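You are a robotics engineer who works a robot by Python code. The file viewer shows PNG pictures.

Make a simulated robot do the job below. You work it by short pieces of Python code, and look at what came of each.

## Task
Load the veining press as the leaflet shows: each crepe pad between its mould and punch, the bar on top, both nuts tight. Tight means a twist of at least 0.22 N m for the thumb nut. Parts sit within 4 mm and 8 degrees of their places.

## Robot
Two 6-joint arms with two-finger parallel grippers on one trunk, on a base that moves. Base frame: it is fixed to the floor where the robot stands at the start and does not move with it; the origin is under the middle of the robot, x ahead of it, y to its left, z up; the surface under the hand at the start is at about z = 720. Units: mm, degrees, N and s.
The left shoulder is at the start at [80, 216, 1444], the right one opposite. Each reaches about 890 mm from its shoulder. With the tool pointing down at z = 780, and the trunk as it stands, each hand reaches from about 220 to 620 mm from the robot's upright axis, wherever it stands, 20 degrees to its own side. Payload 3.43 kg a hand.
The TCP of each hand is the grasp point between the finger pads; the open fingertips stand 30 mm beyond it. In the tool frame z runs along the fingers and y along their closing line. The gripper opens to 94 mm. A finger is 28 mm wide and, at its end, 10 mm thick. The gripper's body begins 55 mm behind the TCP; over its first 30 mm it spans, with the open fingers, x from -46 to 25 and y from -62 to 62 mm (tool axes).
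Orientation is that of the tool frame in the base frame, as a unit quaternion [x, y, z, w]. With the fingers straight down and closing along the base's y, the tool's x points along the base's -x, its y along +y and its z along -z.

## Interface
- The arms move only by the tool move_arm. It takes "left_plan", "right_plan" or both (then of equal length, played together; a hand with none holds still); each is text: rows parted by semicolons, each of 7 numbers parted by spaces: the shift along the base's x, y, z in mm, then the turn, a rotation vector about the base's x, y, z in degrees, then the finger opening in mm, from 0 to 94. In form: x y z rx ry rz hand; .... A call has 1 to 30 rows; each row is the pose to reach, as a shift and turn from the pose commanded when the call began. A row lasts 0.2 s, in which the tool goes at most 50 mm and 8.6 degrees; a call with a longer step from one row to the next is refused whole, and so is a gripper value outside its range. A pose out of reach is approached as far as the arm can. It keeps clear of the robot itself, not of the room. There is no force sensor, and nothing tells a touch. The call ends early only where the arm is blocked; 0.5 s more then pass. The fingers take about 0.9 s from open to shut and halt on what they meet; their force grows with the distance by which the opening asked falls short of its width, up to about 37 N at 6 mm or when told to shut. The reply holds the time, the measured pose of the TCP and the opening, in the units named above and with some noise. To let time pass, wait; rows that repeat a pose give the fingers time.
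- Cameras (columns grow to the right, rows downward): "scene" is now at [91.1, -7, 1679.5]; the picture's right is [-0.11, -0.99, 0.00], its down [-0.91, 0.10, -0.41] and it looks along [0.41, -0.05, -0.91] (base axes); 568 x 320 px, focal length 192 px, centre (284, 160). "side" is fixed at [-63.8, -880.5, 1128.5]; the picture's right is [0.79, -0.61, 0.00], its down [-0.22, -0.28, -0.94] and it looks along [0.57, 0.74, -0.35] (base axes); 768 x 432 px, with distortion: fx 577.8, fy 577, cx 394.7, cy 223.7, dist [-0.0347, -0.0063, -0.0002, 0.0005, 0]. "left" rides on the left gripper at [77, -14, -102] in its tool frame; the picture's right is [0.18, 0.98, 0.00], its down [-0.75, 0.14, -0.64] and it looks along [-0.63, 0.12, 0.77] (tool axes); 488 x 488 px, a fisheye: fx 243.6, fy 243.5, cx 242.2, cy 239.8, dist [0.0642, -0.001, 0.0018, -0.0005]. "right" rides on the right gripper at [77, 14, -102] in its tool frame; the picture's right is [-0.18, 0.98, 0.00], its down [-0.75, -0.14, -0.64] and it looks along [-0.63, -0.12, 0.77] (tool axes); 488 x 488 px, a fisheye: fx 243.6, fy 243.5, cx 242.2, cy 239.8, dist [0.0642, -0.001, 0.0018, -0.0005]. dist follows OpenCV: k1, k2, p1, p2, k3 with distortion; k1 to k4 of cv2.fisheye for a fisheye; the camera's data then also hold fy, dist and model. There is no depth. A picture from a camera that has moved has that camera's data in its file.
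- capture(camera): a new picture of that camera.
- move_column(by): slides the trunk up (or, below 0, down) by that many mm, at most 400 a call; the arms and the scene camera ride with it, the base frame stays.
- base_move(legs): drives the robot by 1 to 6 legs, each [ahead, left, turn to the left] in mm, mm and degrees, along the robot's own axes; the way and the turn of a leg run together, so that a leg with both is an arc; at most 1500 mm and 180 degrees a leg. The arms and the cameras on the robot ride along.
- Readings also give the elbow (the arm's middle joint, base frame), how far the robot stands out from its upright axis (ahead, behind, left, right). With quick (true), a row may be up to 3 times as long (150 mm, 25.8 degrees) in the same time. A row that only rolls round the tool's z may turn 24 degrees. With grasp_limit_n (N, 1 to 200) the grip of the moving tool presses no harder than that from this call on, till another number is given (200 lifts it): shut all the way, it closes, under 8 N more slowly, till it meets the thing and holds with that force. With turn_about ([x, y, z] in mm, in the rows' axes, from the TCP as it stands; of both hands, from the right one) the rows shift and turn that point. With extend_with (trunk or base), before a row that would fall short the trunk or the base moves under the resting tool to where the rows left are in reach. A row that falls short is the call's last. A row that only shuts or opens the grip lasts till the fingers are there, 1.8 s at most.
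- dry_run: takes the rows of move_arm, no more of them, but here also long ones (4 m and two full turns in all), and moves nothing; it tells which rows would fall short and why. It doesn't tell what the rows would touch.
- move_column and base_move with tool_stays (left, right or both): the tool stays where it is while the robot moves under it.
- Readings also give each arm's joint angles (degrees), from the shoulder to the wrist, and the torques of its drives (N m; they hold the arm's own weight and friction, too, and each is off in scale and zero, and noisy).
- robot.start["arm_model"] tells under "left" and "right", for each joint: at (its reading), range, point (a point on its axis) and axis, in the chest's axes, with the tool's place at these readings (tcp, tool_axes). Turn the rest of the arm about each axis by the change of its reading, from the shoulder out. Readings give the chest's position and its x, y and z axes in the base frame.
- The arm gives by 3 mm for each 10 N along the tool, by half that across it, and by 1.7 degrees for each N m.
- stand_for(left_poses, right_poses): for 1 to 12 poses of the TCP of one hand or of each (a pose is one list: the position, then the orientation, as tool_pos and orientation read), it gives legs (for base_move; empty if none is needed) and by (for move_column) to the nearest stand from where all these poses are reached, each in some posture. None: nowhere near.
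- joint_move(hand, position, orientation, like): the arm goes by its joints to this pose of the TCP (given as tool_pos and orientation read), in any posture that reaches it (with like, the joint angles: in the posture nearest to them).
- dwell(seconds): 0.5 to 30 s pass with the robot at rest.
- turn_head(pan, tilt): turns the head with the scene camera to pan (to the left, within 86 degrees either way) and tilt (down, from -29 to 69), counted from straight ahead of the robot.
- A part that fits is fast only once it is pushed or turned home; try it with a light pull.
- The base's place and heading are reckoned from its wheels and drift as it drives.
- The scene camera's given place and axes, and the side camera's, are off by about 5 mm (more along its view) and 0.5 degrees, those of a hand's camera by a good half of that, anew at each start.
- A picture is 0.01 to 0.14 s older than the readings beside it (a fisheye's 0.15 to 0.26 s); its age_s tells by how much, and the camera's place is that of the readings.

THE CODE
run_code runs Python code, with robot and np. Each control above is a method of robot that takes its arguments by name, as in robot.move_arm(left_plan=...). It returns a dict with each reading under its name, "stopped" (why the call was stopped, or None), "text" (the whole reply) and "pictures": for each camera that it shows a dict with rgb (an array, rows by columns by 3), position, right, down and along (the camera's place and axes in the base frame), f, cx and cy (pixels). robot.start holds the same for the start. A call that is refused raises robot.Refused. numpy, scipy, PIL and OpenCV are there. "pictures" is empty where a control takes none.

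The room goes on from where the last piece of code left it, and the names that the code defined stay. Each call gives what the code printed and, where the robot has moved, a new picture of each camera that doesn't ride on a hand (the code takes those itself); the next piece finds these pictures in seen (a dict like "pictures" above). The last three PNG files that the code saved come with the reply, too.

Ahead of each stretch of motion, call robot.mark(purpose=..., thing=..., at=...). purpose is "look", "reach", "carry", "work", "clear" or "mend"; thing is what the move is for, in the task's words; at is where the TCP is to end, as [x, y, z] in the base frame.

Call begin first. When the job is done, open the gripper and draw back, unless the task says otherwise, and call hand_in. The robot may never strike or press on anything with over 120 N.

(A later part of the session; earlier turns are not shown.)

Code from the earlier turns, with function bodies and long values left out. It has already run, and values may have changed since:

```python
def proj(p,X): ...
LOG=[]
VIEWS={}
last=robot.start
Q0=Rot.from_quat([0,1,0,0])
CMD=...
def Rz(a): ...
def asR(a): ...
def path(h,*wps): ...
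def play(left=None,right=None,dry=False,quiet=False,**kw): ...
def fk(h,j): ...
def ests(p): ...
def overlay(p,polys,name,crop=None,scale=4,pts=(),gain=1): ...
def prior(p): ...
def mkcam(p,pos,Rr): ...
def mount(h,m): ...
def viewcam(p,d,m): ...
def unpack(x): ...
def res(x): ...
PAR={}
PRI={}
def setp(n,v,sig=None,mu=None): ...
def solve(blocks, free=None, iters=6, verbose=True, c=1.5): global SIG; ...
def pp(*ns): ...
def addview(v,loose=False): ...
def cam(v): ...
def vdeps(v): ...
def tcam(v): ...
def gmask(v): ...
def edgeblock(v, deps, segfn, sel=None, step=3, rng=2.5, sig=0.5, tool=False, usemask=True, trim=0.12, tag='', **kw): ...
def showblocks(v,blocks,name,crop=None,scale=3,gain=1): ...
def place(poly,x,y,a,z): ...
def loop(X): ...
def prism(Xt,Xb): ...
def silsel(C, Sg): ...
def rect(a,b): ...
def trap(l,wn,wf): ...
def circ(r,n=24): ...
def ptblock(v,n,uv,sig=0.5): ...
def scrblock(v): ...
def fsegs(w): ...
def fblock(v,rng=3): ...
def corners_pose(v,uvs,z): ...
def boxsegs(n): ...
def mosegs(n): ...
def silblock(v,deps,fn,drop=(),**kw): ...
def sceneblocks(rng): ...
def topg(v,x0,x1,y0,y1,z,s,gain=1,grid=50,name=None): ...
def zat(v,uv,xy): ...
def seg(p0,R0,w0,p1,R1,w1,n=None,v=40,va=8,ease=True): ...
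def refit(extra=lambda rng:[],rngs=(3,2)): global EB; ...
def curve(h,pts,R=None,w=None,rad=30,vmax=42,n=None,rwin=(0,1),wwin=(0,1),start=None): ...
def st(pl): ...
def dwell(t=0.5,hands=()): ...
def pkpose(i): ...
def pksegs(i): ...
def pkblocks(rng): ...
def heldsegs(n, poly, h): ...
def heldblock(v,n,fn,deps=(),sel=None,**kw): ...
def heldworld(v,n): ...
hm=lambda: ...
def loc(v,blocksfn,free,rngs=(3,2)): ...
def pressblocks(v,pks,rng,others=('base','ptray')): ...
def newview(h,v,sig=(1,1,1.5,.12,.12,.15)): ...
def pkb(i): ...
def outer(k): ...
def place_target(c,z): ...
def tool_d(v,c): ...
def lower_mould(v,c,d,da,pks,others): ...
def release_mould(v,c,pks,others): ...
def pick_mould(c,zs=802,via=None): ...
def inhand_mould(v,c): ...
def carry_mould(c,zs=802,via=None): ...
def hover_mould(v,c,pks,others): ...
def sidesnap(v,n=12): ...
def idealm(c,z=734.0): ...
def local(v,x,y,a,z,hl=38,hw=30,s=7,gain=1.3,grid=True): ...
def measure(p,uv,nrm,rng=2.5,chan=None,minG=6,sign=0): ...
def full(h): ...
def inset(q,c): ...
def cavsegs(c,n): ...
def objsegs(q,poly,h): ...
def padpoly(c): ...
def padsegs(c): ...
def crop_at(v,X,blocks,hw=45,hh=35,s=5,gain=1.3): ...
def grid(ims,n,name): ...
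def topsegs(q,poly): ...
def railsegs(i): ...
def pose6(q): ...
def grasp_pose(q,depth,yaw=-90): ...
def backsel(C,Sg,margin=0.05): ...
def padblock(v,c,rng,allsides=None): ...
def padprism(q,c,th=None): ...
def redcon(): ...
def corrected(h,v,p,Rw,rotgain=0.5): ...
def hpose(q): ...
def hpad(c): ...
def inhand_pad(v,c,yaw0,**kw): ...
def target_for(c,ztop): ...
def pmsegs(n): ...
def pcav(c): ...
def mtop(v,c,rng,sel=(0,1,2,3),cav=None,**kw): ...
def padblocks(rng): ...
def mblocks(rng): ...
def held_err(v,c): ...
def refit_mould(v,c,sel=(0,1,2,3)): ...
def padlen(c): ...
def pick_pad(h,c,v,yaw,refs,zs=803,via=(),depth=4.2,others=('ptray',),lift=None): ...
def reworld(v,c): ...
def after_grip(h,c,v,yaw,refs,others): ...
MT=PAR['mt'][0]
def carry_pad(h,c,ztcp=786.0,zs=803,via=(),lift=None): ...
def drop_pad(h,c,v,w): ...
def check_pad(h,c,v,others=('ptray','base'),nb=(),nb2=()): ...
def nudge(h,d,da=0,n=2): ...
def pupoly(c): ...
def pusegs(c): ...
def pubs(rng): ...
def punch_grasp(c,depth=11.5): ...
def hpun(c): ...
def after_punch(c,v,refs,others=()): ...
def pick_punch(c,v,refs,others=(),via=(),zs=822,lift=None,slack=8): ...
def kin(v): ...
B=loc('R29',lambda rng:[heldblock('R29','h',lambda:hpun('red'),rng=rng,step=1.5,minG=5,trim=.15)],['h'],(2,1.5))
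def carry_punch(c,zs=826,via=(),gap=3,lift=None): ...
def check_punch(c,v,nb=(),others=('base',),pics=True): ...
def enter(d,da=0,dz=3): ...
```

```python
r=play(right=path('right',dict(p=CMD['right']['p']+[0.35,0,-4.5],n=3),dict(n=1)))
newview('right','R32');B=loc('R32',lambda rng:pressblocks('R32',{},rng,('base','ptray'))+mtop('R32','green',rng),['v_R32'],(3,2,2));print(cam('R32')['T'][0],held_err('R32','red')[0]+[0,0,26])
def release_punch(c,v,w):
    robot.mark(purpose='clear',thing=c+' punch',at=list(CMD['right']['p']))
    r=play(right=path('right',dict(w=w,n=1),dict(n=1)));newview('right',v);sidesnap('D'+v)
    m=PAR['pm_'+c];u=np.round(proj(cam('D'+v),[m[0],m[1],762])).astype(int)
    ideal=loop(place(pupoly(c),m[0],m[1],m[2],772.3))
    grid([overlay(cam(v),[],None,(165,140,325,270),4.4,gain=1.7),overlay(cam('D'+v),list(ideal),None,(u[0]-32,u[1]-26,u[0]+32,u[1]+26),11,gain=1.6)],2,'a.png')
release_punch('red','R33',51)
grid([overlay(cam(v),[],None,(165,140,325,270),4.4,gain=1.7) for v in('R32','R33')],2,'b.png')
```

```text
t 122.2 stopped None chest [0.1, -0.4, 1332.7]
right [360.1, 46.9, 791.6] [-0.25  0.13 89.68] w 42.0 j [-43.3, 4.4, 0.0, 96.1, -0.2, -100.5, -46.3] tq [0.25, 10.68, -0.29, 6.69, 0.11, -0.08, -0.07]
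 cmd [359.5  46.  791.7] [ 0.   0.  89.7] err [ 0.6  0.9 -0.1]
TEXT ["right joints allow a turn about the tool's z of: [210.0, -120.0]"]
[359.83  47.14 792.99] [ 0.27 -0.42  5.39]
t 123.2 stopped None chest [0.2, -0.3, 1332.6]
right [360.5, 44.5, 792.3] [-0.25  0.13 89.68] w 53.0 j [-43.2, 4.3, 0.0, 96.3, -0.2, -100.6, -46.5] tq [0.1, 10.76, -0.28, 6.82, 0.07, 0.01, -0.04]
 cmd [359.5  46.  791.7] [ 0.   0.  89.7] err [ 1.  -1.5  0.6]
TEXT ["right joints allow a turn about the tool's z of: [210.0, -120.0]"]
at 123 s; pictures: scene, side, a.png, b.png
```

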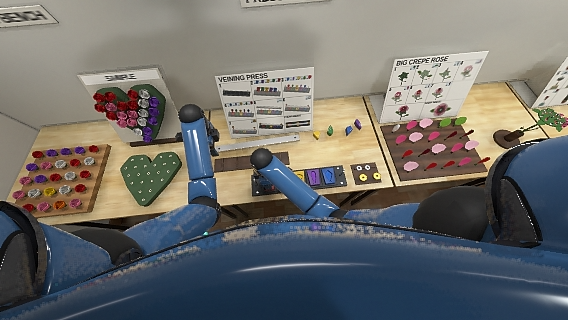

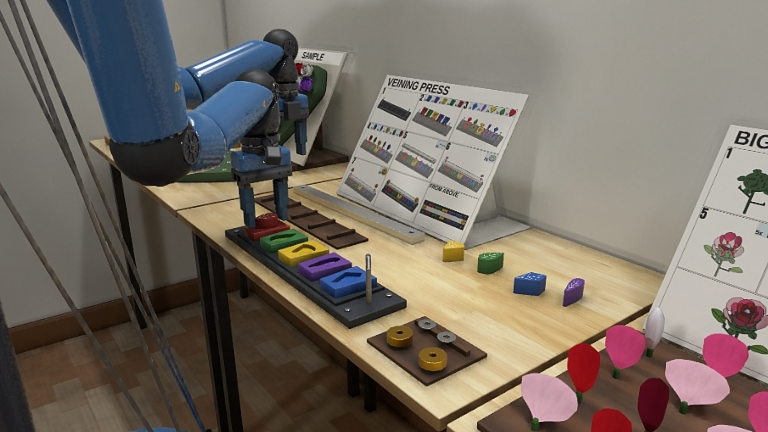

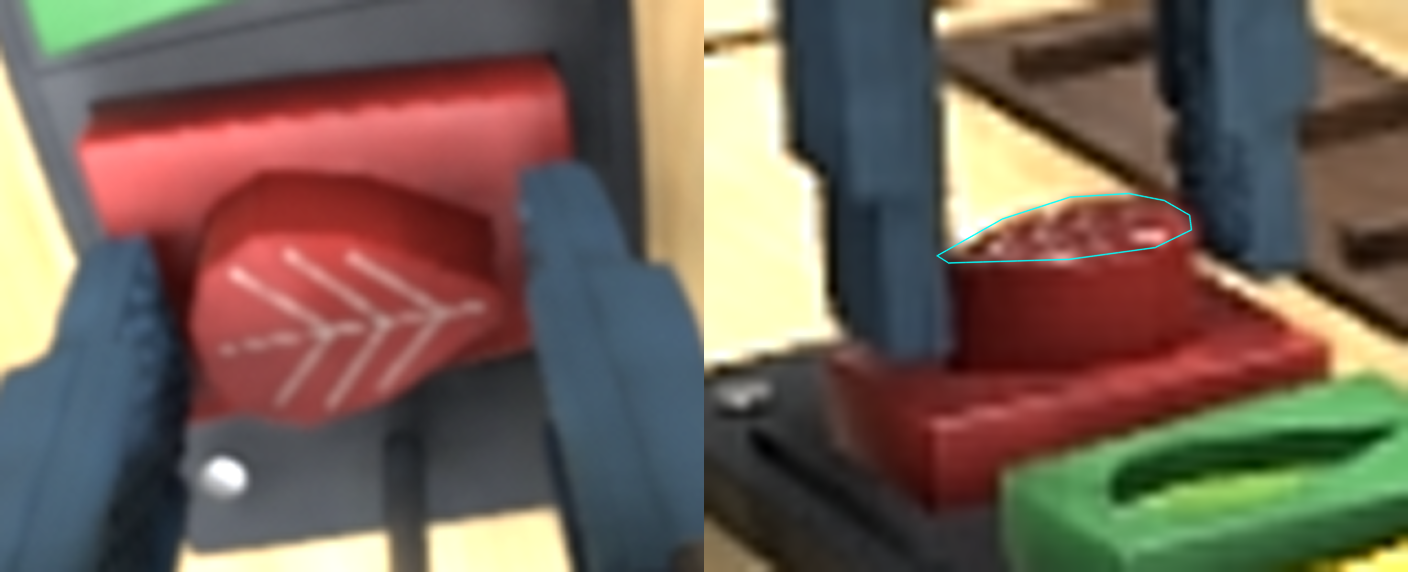

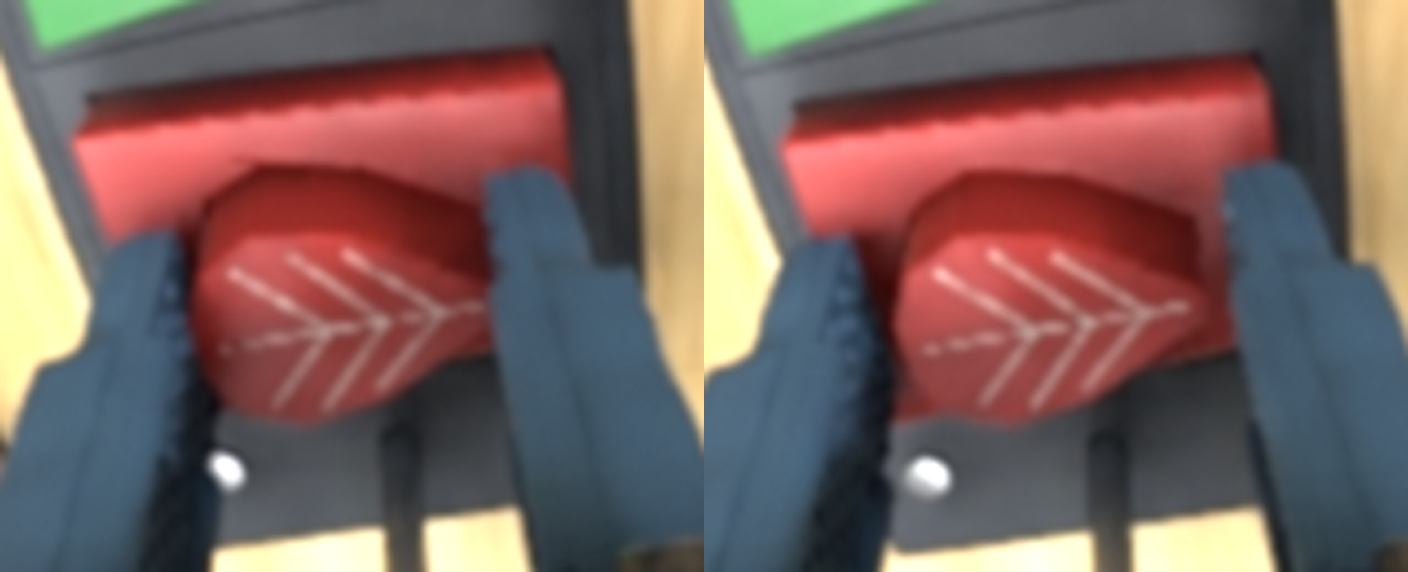

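```python
def fixz(v,off=0.5):
    z=kin(v)[:3,2].mean()*0.8+0.2*kin(v)[3,2]+off;cam(v);dz=z-VIEWS[v]['prior'][0][2]
    PRI['v_'+v][0][2]=dz;PRI['v_'+v][1][2]=0.02;PAR['v_'+v][2]=dz
def after_punch(c,v,refs,others=()):
    newview('right',v,(.8,.8,.8,.08,.08,.1));fixz(v);B=[]
    pos,Rt=cam(v)['T'];x=Rt.inv().apply(np.array([*PAR['pu_'+c][:2],PAR['zt'][0]+26])-pos);rv=(Rt.inv()*Rz(PAR['pu_'+c][2])*(Q0.inv()*Rz(-90)).inv()).as_rotvec(degrees=True);print('tcp',pos,'expected',x,rv)
    q=pupoly(c);setp('h',[x[0],(q[:,0].min()+q[:,0].max())/2,x[2],-90,0,rv[1]],[2,.3,.02,3,.1,.1])
    B+=loc(v,lambda rng:[heldblock(v,'h',lambda:hpun(c),rng=rng,step=1.5,minG=5,trim=.15,chan=(1,0,-1) if c=='yellow' else None)],['h'],(3,2,1.5));pp('h')
    showblocks(v,B,'c.png',(170,140,320,270),6,1.2)
def check_punch(c,v,nb=(),others=('base',)):
    newview('right',v,(.8,.8,1,.06,.06,.1));fixz(v)
    B=loc(v,lambda rng:pressblocks(v,{},rng,others)+[b for k in nb for b in mtop(v,k,rng)],['v_'+v],(3,2,2));pp('v_'+v)
    e=held_err(v,c);print('tcp',cam(v)['T'][0],'kin',kin(v)[:3].mean(0),'by map',e[0]+[0,0,26],e[1:])
    m0=PAR['pm_'+c].copy();B+=refit_mould(v,c,sel=(0,1,3));e2=held_err(v,c);print('by mould edges',e2[0]+[0,0,26],e2[1]);PAR['pm_'+c][:]=m0
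    h0=PAR['h'].copy();PRI['h']=(h0.copy(),np.array([1,.3,.01,1,.1,.3]))
    B+=loc(v,lambda rng:[heldblock(v,'h',lambda:hpun(c),rng=rng,step=1.5,minG=3,trim=.15)],['h'],(1.5,1.5));print('h now',PAR['h'],'was',h0);PAR['h'][:]=h0
    sidesnap('D'+v);pos,Rt=cam(v)['T'];w=(Rt.apply(hpun(c).reshape(-1,3))+pos).reshape(-1,2,3);n=len(w)//3
    u=np.round(proj(cam('D'+v),[m0[0],m0[1],762])).astype(int)
    showblocks(v,B,'b.png',(110,10,370,280),3.2,1.4)
    grid([overlay(cam(v),[],None,(165,140,325,270),4.4,gain=1.7),overlay(cam('D'+v),list(w[:2*n])+list(pmsegs('pm_'+c)[:4]),None,(u[0]-32,u[1]-26,u[0]+32,u[1]+26),11,gain=1.6)],2,'a.png')
    return e[0]+[0,0,26],e[1]
pick_punch('green','R34',[],zs=816)
if abs(last['right_grip_width']-49.3)<1.5:
    carry_punch('green',zs=820)
    d,da=check_punch('green','R35',nb=['yellow'],others=('base','ptray'))
```

```text
t 128.2 stopped None chest [0.3, -0.4, 1332.6]
right [604.0, -285.9, 763.0] [ 0.   -0.12 80.02] w 50.0 j [7.7, 30.6, 0.0, 53.3, 0.1, -83.8, -87.8] tq [0.09, 18.2, -0.2, 6.62, 0.08, 0.01, -0.05]
 cmd [ 603.3 -285.8  764.2] [ 0.    0.   80.22] err [ 0.7 -0.1 -1.2]
TEXT ["right joints allow a turn about the tool's z of: [260.0, -80.0]"]
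length 49.509382468745855
tcp [ 603.69 -286.01  764.19] expected [-0.07  0.52 18.46] [-0.06  0.12 -0.13]
h [ -0.31  -0.09  18.45 -90.75   0.01   0.29] +- [0.06 0.08 0.02 0.28 0.1  0.1 ]
TEXT ["right joints allow a turn about the tool's z of: [220.0, -110.0]"]
t 132.5 stopped None chest [0.1, -0.3, 1332.6]
right [361.5, -20.6, 800.9] [-0.13 -0.   90.65] w 50.0 j [-34.8, -2.0, 0.0, 105.1, -0.1, -103.1, -56.0] tq [0.09, 8.64, -0.22, 6.98, 0.07, 0.0, -0.05]
cmd [359.87 -20.61 800.53]
v_R35 [ 0.74  0.47  0.51 -0.08  0.08  0.24] +- [0.07 0.05 0.02 0.05 0.04 0.04]
tcp [361.38 -20.22 801.09] kin [361.13 -20.65 800.59] by map [-1.49 -0.34 -3.55] (np.float64(-0.2541390086105433), array([-0.45,  0.02]))
pm_green [359.81 -20.69   0.82 733.8 ] +- [0.11 0.06 0.18 0.  ]
by mould edges [-1.65 -0.73 -3.55] 0.5649420365102373
h now [ -0.38   0.04  18.45 -90.49  -0.01   0.36] was [ -0.31  -0.09  18.45 -90.75   0.01   0.29]
at 133 s; pictures: scene, side, c.png, b.png, a.png
```

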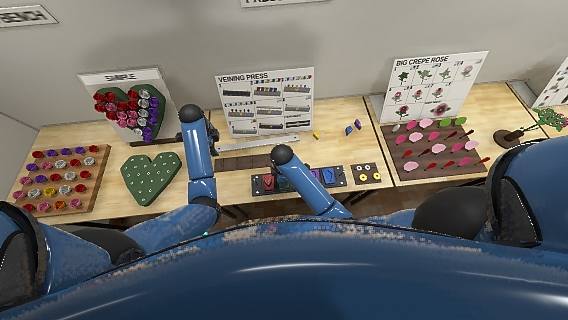

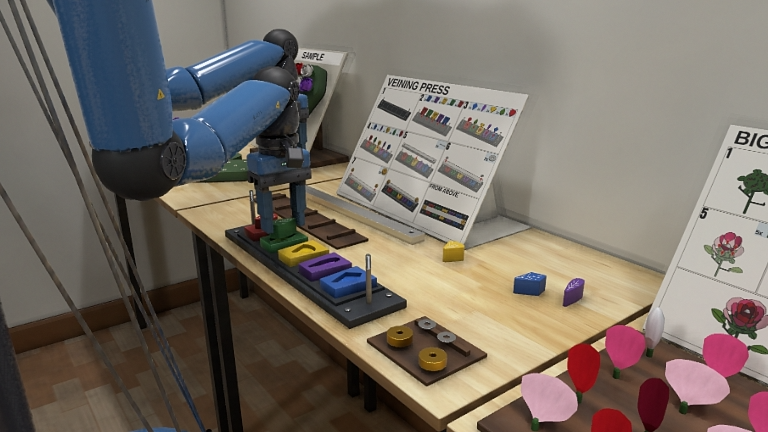

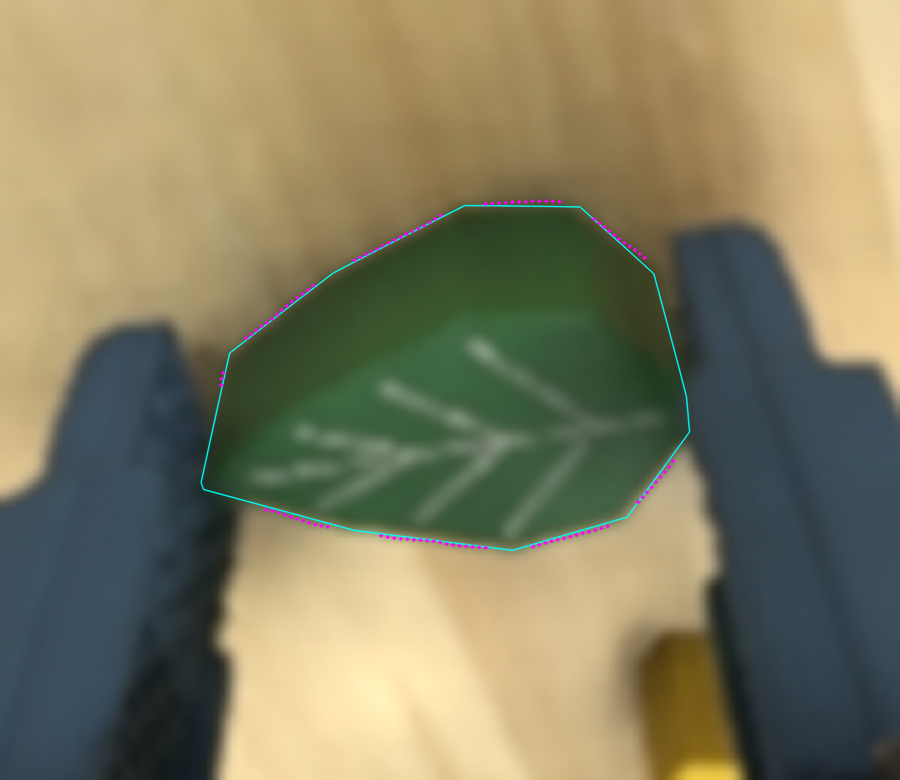

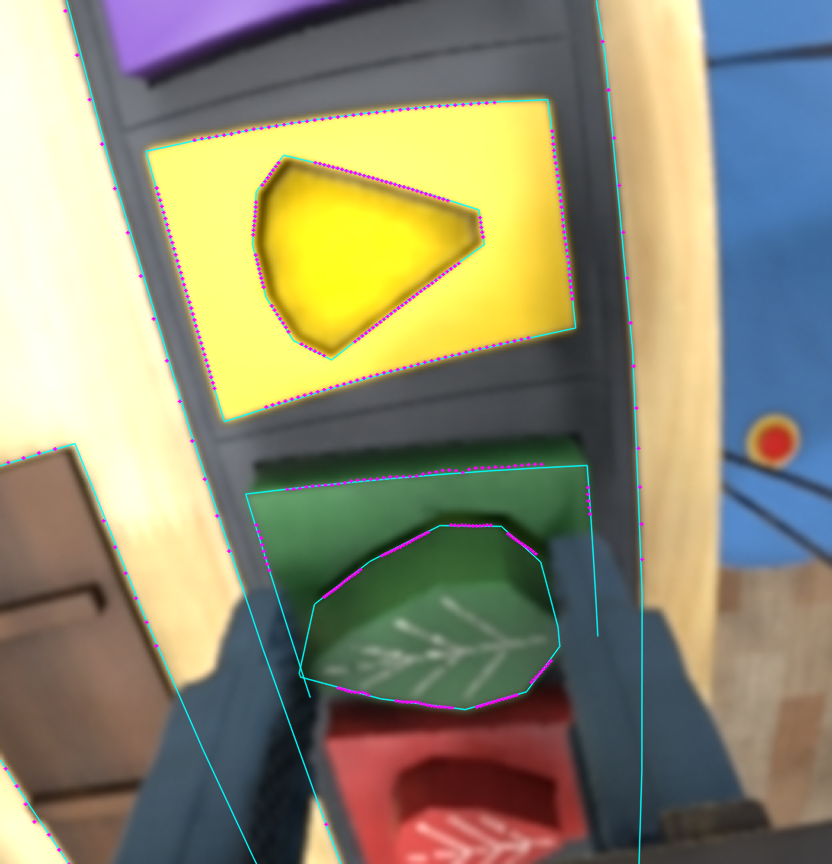

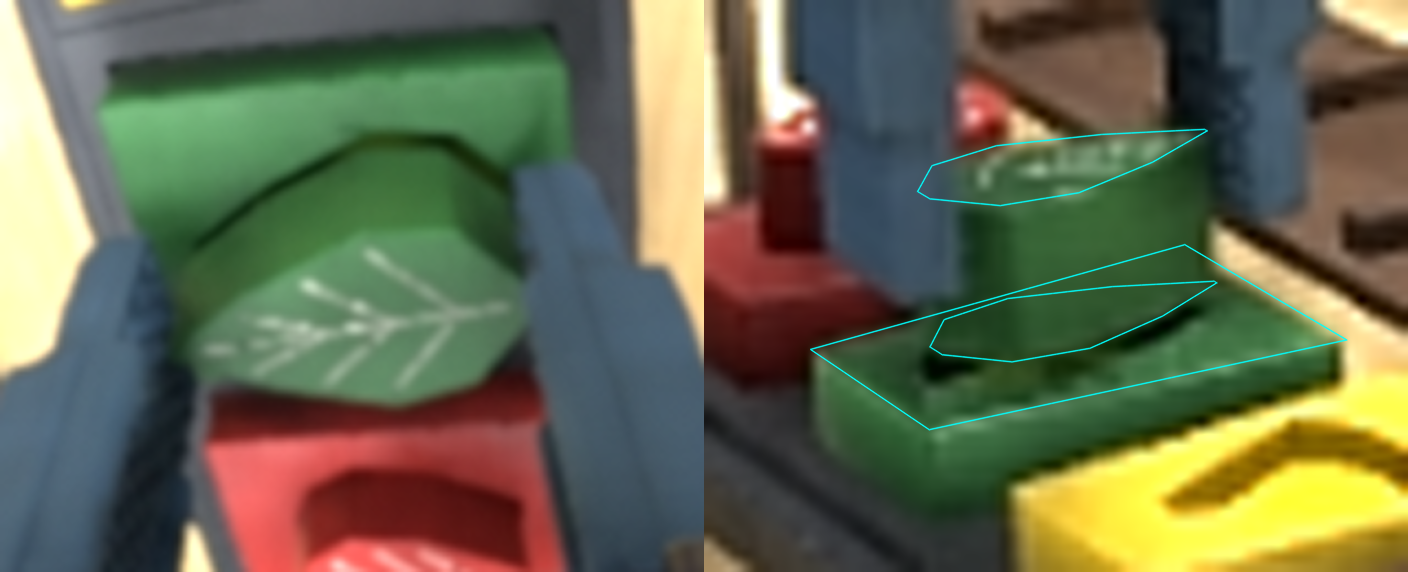

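```python
r=enter([-0.55,-0.2,d[2]],dz=2.8)
d,da=check_punch('green','R36',nb=['yellow'],others=('base','ptray'))
```

```text
t 133.9 stopped None chest [0.2, -0.4, 1332.6]
right [359.8, -20.2, 794.0] [-0.   -0.   90.65] w 50.0 j [-35.0, -2.3, 0.0, 104.2, -0.1, -101.9, -55.9] tq [-0.43, 8.94, -0.29, 6.63, 0.06, -0.01, 0.0]
 cmd [359.3 -20.8 794.2] [ 0.    0.   90.75] err [ 0.5  0.6 -0.2]
TEXT ["right joints allow a turn about the tool's z of: [220.0, -110.0]"]
v_R36 [ 0.23  0.56  0.49 -0.24 -0.06  0.2 ] +- [0.07 0.04 0.02 0.05 0.04 0.04]
tcp [359.72 -20.06 794.43] kin [359.86 -20.54 793.83] by map [ 0.13 -0.47  3.1 ] (np.float64(-0.22302826823654245), array([-0.54, -0.08]))
pm_green [359.79 -20.96   0.91 733.8 ] +- [0.14 0.06 0.19 0.  ]
by mould edges [-0.05 -1.13  3.1 ] 0.6870553092733491
h now [ -0.06  -0.07  18.44 -92.    -0.03   1.46] was [ -0.31  -0.09  18.45 -90.75   0.01   0.29]
at 134 s; pictures: scene, side, b.png, a.png
```

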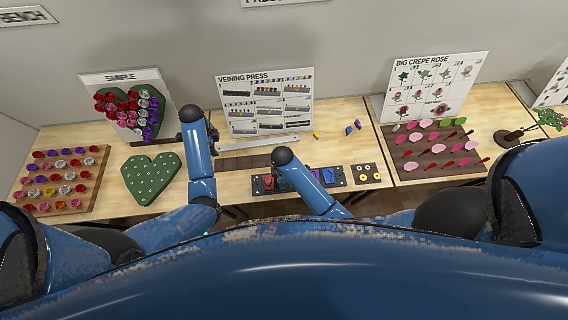

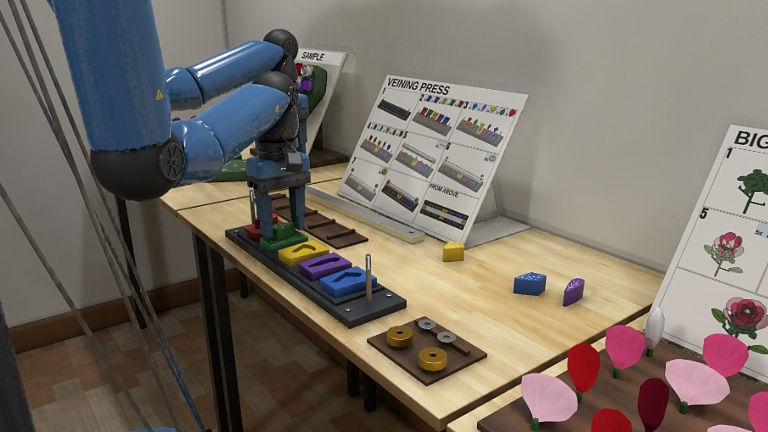

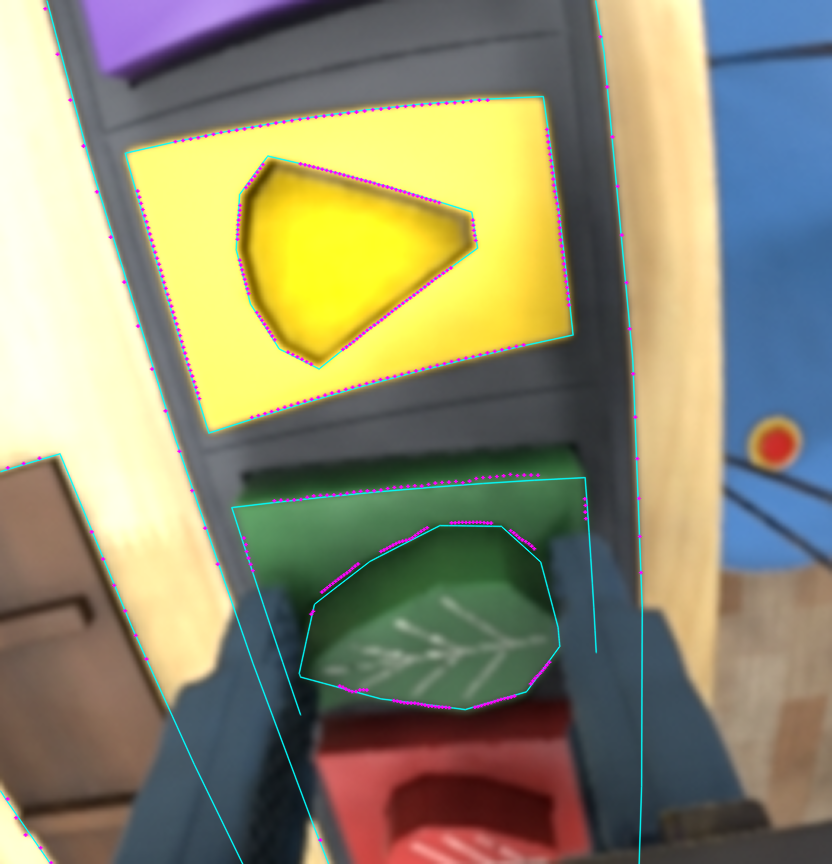

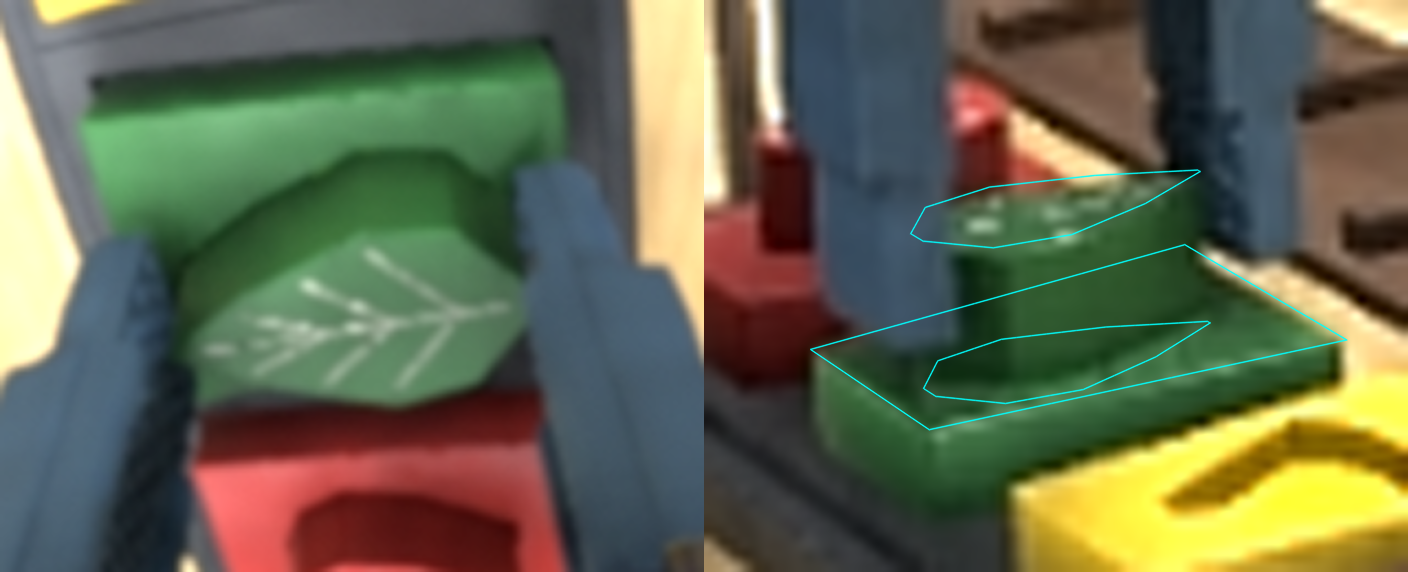

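```python
r=play(right=path('right',dict(p=CMD['right']['p']+[0,-0.1,-3.7],n=3)))
release_punch('green','R37',58)
```

```text
t 134.7 stopped None chest [0.2, -0.3, 1332.6]
right [360.4, -20.0, 791.1] [-0.13 -0.   90.65] w 50.0 j [-34.9, -2.3, 0.0, 103.6, 0.0, -101.3, -55.9] tq [0.54, 8.59, -0.18, 6.2, 0.11, 0.19, -0.08]
 cmd [359.3 -20.9 790.5] [ 0.    0.   90.75] err [1.1 0.9 0.6]
TEXT ["right joints allow a turn about the tool's z of: [220.0, -110.0]"]
t 135.9 stopped None chest [0.2, -0.3, 1332.6]
right [360.6, -20.0, 790.8] [-0.   -0.   90.65] w 57.9 j [-34.9, -2.2, 0.0, 103.5, -0.1, -101.3, -55.9] tq [0.04, 8.28, -0.32, 6.84, 0.07, 0.0, -0.05]
 cmd [359.3 -20.9 790.5] [ 0.    0.   90.75] err [1.3 0.9 0.3]
TEXT ["right joints allow a turn about the tool's z of: [220.0, -110.0]"]
at 136 s; pictures: scene, side, a.png
```

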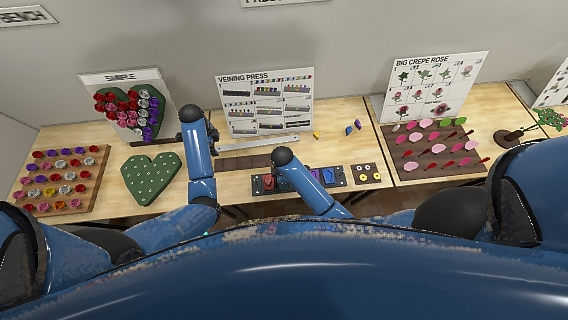

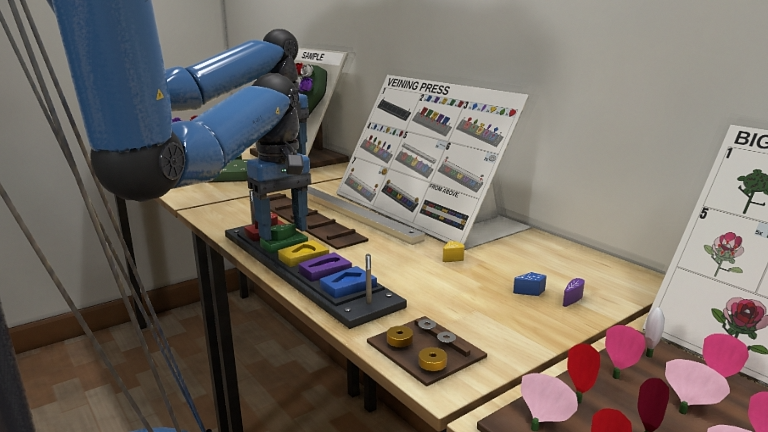

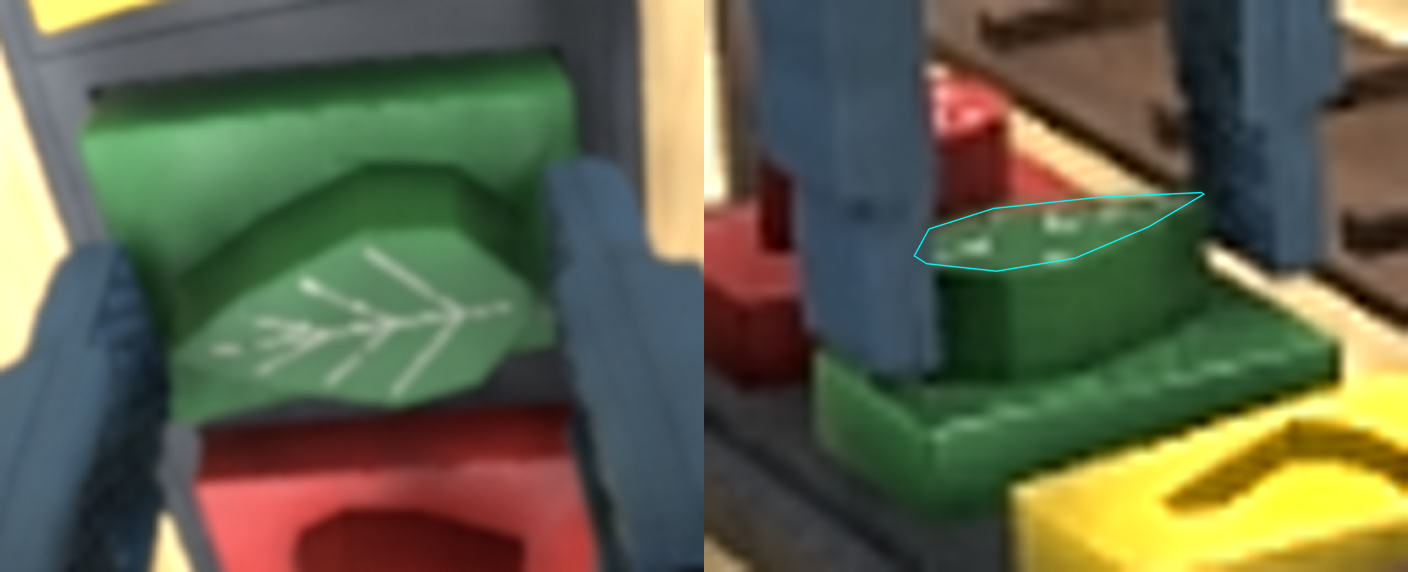

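```python
def carry_punch(c,zs=826,via=(),gap=3,lift=None,bias=(0.7,0.35,0)):
    t,Rw=target_for(c,MT+gap+26);t=t-bias;p0=CMD['right']['p']
    robot.mark(purpose='carry',thing=c+' punch',at=list(t-[0,0,gap+7]))
    pl=curve('right',[[p0[0],p0[1],lift or zs],*via,[t[0],t[1],zs],t+[0,0,2]],R=Rw,rad=20,rwin=(0.1,0.8),vmax=34)+[(t,Rw,0)]
    play(right=pl,quiet=True);dwell(0.5,['right']);print('cmd',t)
pick_punch('yellow','R38',[],zs=816)
if abs(last['right_grip_width']-38)<1.5:
    carry_punch('yellow',zs=820)
    d,da=check_punch('yellow','R39',nb=['purple'],others=('base','ptray'))
```

```text
t 140.3 stopped None chest [0.1, -0.4, 1332.6]
right [581.8, -214.6, 764.9] [-0.   -0.   92.11] w 37.8 j [0.0, 24.9, 0.0, 62.7, 0.0, -87.6, -92.0] tq [0.03, 16.02, -0.24, 6.59, 0.08, 0.1, -0.04]
 cmd [ 581.1 -214.6  764.2] [ 0.    0.   92.11] err [0.7 0.  0.7]
TEXT ["right joints allow a turn about the tool's z of: [260.0, -80.0]"]
length 38.04715084844851
tcp [ 581.49 -214.96  765.25] expected [-0.33  0.45 19.51] [-0.04  0.04 -0.06]
h [ -1.49  -0.14  19.51 -90.27   0.     0.02] +- [0.13 0.11 0.02 0.74 0.1  0.1 ]
TEXT ["right joints allow a turn about the tool's z of: [230.0, -100.0]"]
t 143.9 stopped None chest [0.2, -0.3, 1332.6]
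right [358.5, -91.6, 800.0] [ 0.13 -0.   90.32] w 37.8 j [-23.7, -7.8, 0.0, 111.0, 0.2, -103.2, -66.7] tq [0.24, 6.97, -0.22, 6.89, 0.08, -0.01, -0.04]
cmd [359.12 -91.84 801.6 ]
v_R39 [ 0.14 -1.16  0.34 -0.11  0.03  0.22] +- [0.08 0.05 0.02 0.05 0.05 0.04]
tcp [359.09 -93.11 801.12] kin [359.04 -92.17 800.35] by map [ 0.77  1.6  -2.52] (np.float64(-0.07370373108577263), array([0.05, 0.1 ]))
pm_yellow [359.66 -90.74   0.62 733.8 ] +- [0.11 0.06 0.2  0.  ]
by mould edges [ 0.48  0.86 -2.52] 0.30069243385993843
h now [ -0.92   0.66  19.51 -89.75  -0.02   0.75] was [ -1.49  -0.14  19.51 -90.27   0.     0.02]
at 144 s; pictures: scene, side, c.png, b.png, a.png
```

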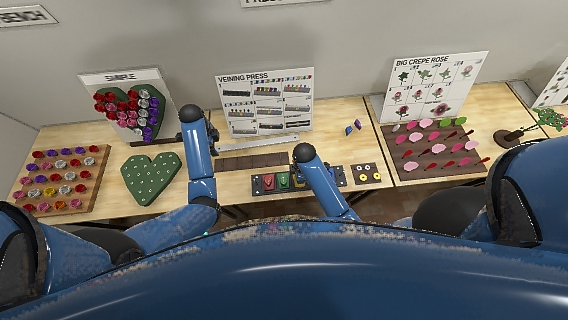

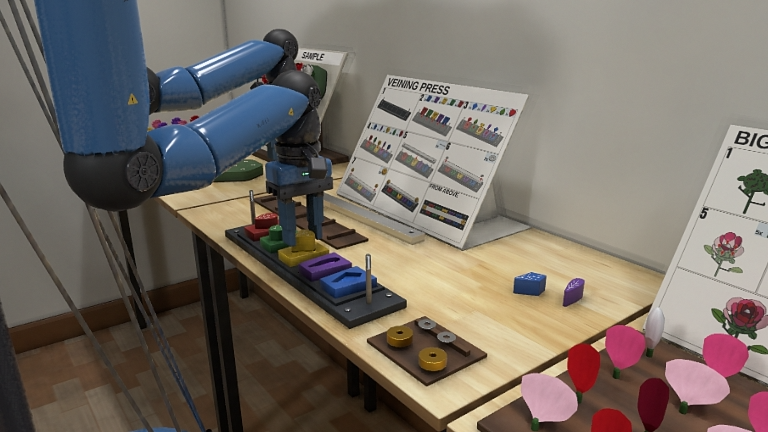

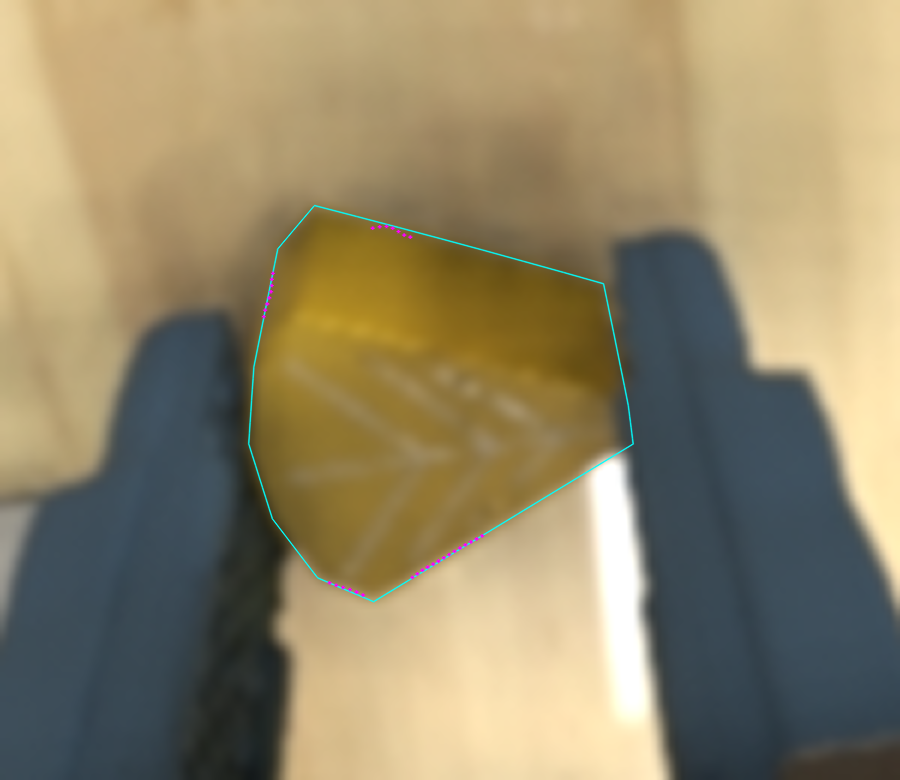

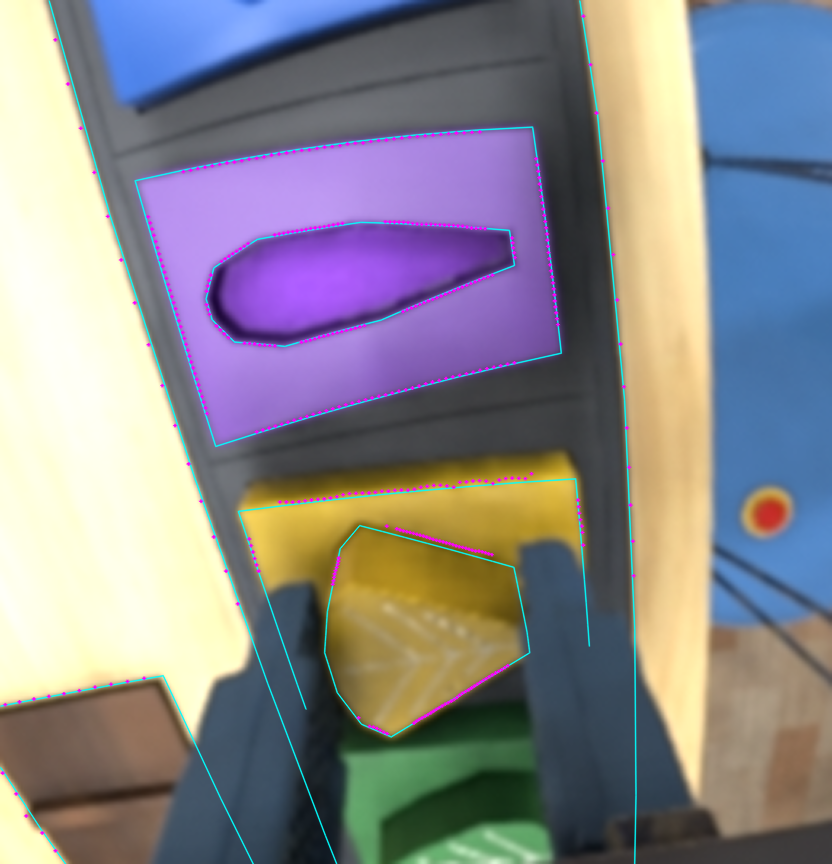

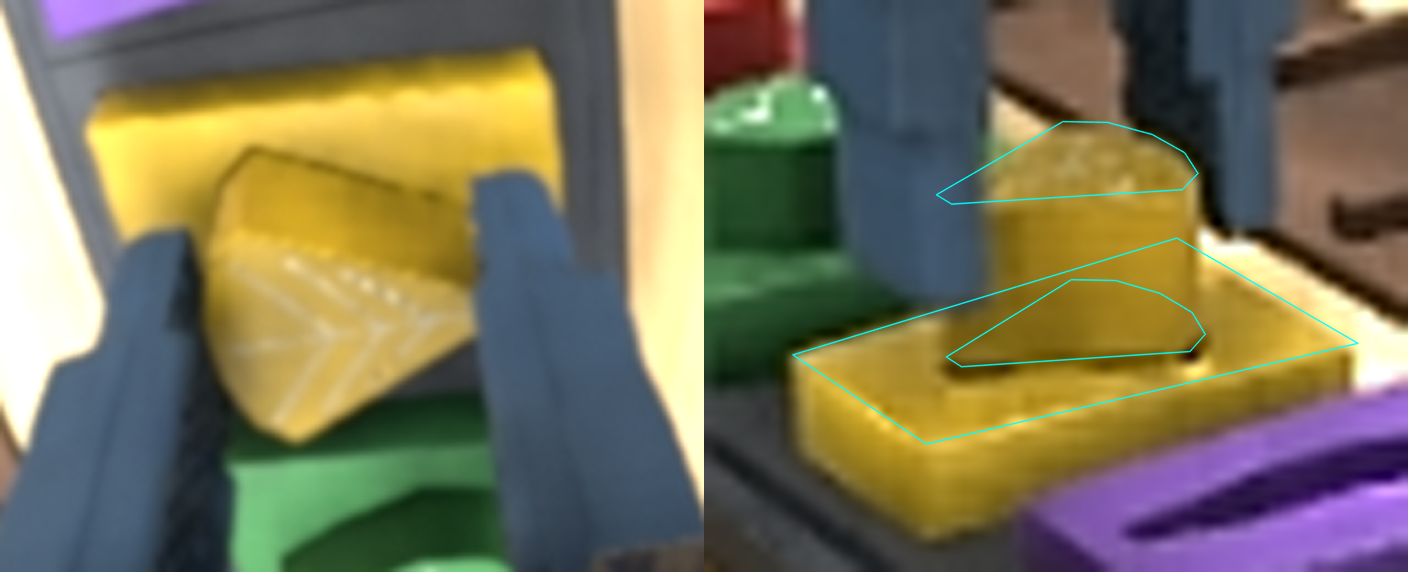

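```python
r=enter([0.55,1.05,d[2]],dz=2.5)
d,da=check_punch('yellow','R40',nb=['purple'],others=('base','ptray'))
```

```text
t 145.2 stopped None chest [0.1, -0.4, 1332.6]
right [359.0, -90.5, 795.4] [ 0.13 -0.   90.32] w 37.8 j [-24.0, -7.7, 0.0, 110.0, 0.2, -102.4, -66.4] tq [-0.31, 7.14, -0.32, 6.92, 0.04, 0.05, -0.01]
 cmd [359.7 -90.8 796.6] [ 0.    0.   90.52] err [-0.7  0.3 -1.2]
TEXT ["right joints allow a turn about the tool's z of: [230.0, -100.0]"]
v_R40 [-0.2  -0.64  0.34 -0.16 -0.09  0.22] +- [0.08 0.04 0.02 0.05 0.05 0.05]
tcp [359.14 -91.37 796.22] kin [359.35 -90.77 795.47] by map [ 0.69 -0.11  2.38] (np.float64(-0.07660125752155442), array([-0.05,  0.02]))
pm_yellow [359.55 -90.89   0.38 733.8 ] +- [0.1  0.06 0.19 0.  ]
by mould edges [ 0.29 -1.    2.38] 0.059320618893112964
h now [ -1.12   0.38  19.51 -89.85  -0.02   0.57] was [ -1.49  -0.14  19.51 -90.27   0.     0.02]
at 145 s; pictures: scene, side, b.png, a.png
```

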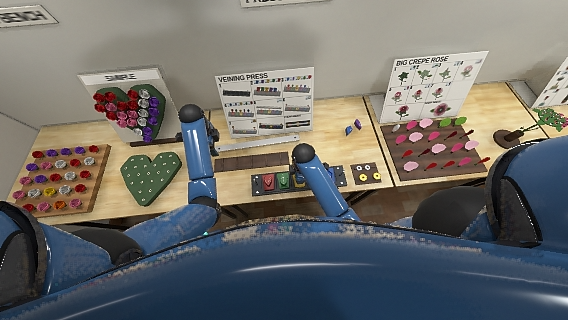

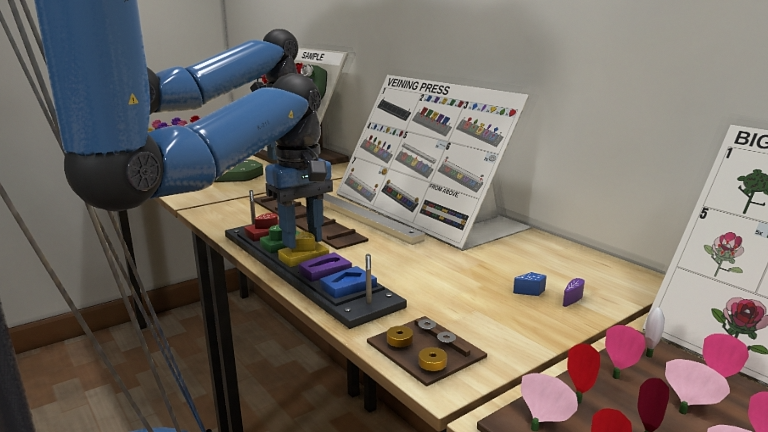

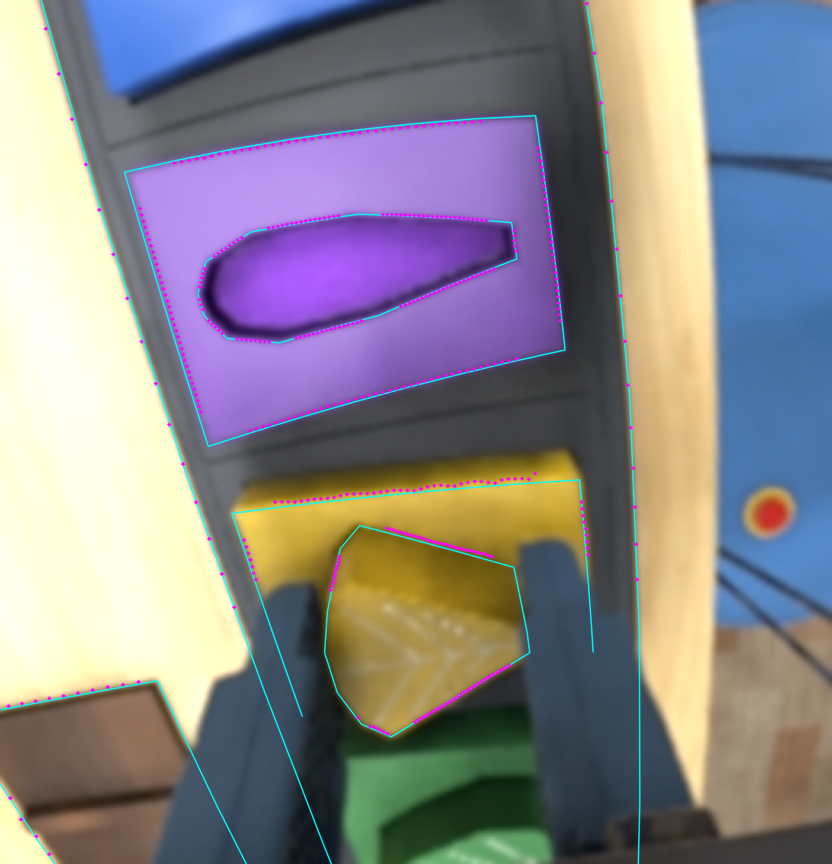

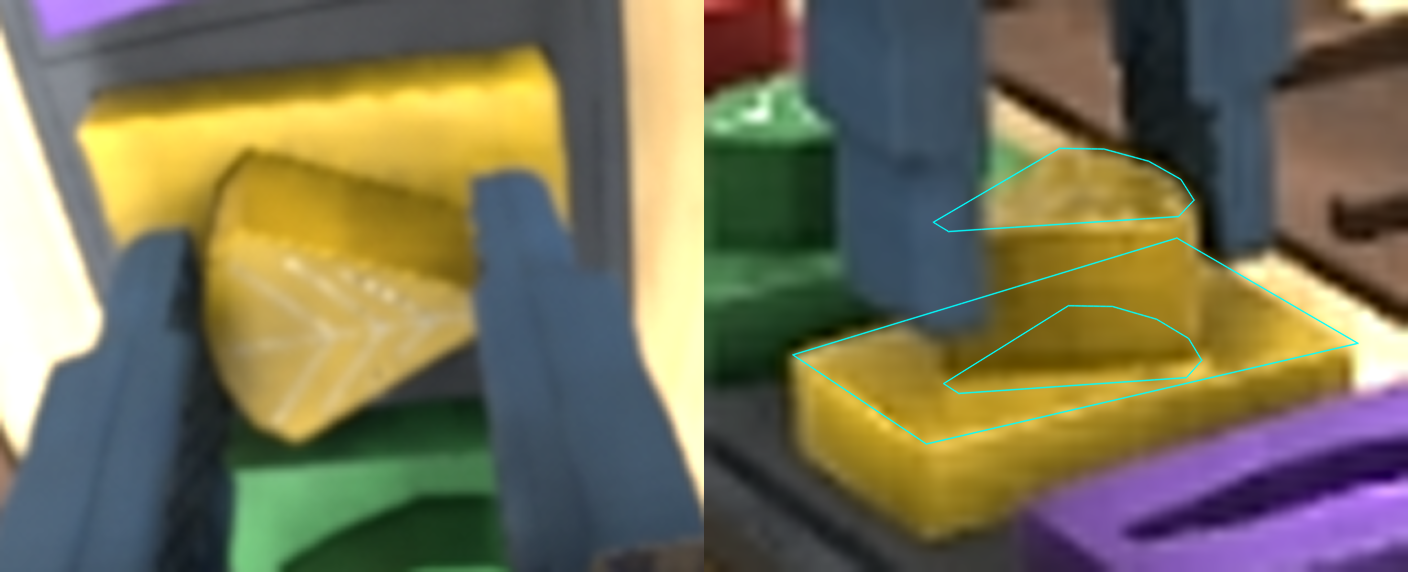

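```python
import inspect
t0=np.array(last['right_joint_torques']) if 'right_joint_torques' in last else None
print([k for k in last if k!='pictures'])
r=play(right=path('right',dict(p=CMD['right']['p']+[0.2,0,-4.3],n=3)))
print(t0)
```

```text
['stopped', 'text', 'time', 'left_tool_pos', 'left_orientation', 'left_grip_width', 'left_joint angles', 'left_joint torques', 'left_elbow', 'right_tool_pos', 'right_orientation', 'right_grip_width', 'right_joint angles', 'right_joint torques', 'right_elbow', "right joints allow a turn about the tool's z of", 'trunk travel left (down, up)', 'robot x, y, heading', 'stands out', 'chest position', 'chest axes', 'head pan, tilt']
t 146.1 stopped None chest [0.2, -0.4, 1332.6]
right [360.5, -90.7, 792.5] [ 0.13 -0.   90.32] w 37.8 j [-24.0, -7.7, 0.0, 109.4, 0.2, -101.7, -66.4] tq [0.15, 7.1, -0.23, 6.66, 0.09, 0.11, -0.04]
 cmd [359.9 -90.8 792.3] [ 0.    0.   90.52] err [0.6 0.1 0.2]
TEXT ["right joints allow a turn about the tool's z of: [230.0, -100.0]"]
None
at 146 s; pictures: scene, side
```

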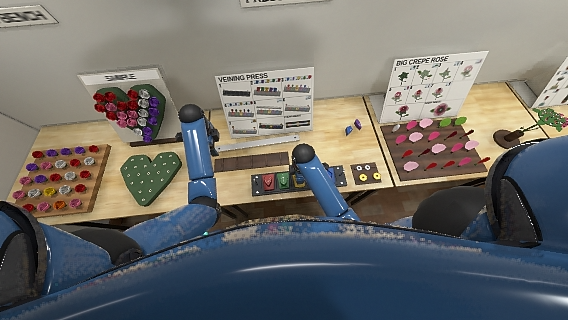

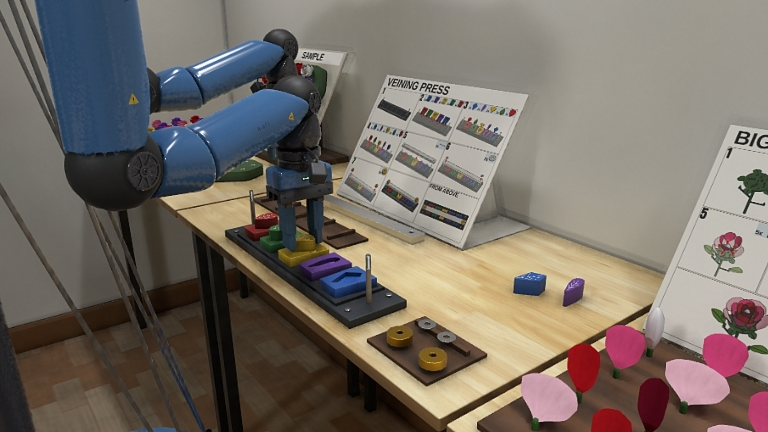

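```python
for l in LOG[-4:]: print(l['time'],np.round(l['right_tool_pos'],1),l['right_joint torques'])
release_punch('yellow','R41',46)
```

```text
143.4 [358.4 -91.6 800. ] [-0.18, 6.24, -0.26, 7.0, 0.03, 0.08, -0.03]
143.9 [358.5 -91.6 800. ] [0.24, 6.97, -0.22, 6.89, 0.08, -0.01, -0.04]
145.2 [359.  -90.5 795.4] [-0.31, 7.14, -0.32, 6.92, 0.04, 0.05, -0.01]
146.1 [360.5 -90.7 792.5] [0.15, 7.1, -0.23, 6.66, 0.09, 0.11, -0.04]
t 147.0 stopped None chest [0.2, -0.4, 1332.6]
right [359.1, -91.0, 791.6] [ 0.13 -0.   90.32] w 45.7 j [-24.0, -7.8, 0.0, 109.4, 0.2, -101.7, -66.3] tq [0.14, 6.47, -0.32, 6.76, 0.09, -0.01, -0.04]
 cmd [359.9 -90.8 792.3] [ 0.    0.   90.52] err [-0.8 -0.2 -0.7]
TEXT ["right joints allow a turn about the tool's z of: [230.0, -100.0]"]
at 147 s; pictures: scene, side, a.png
```

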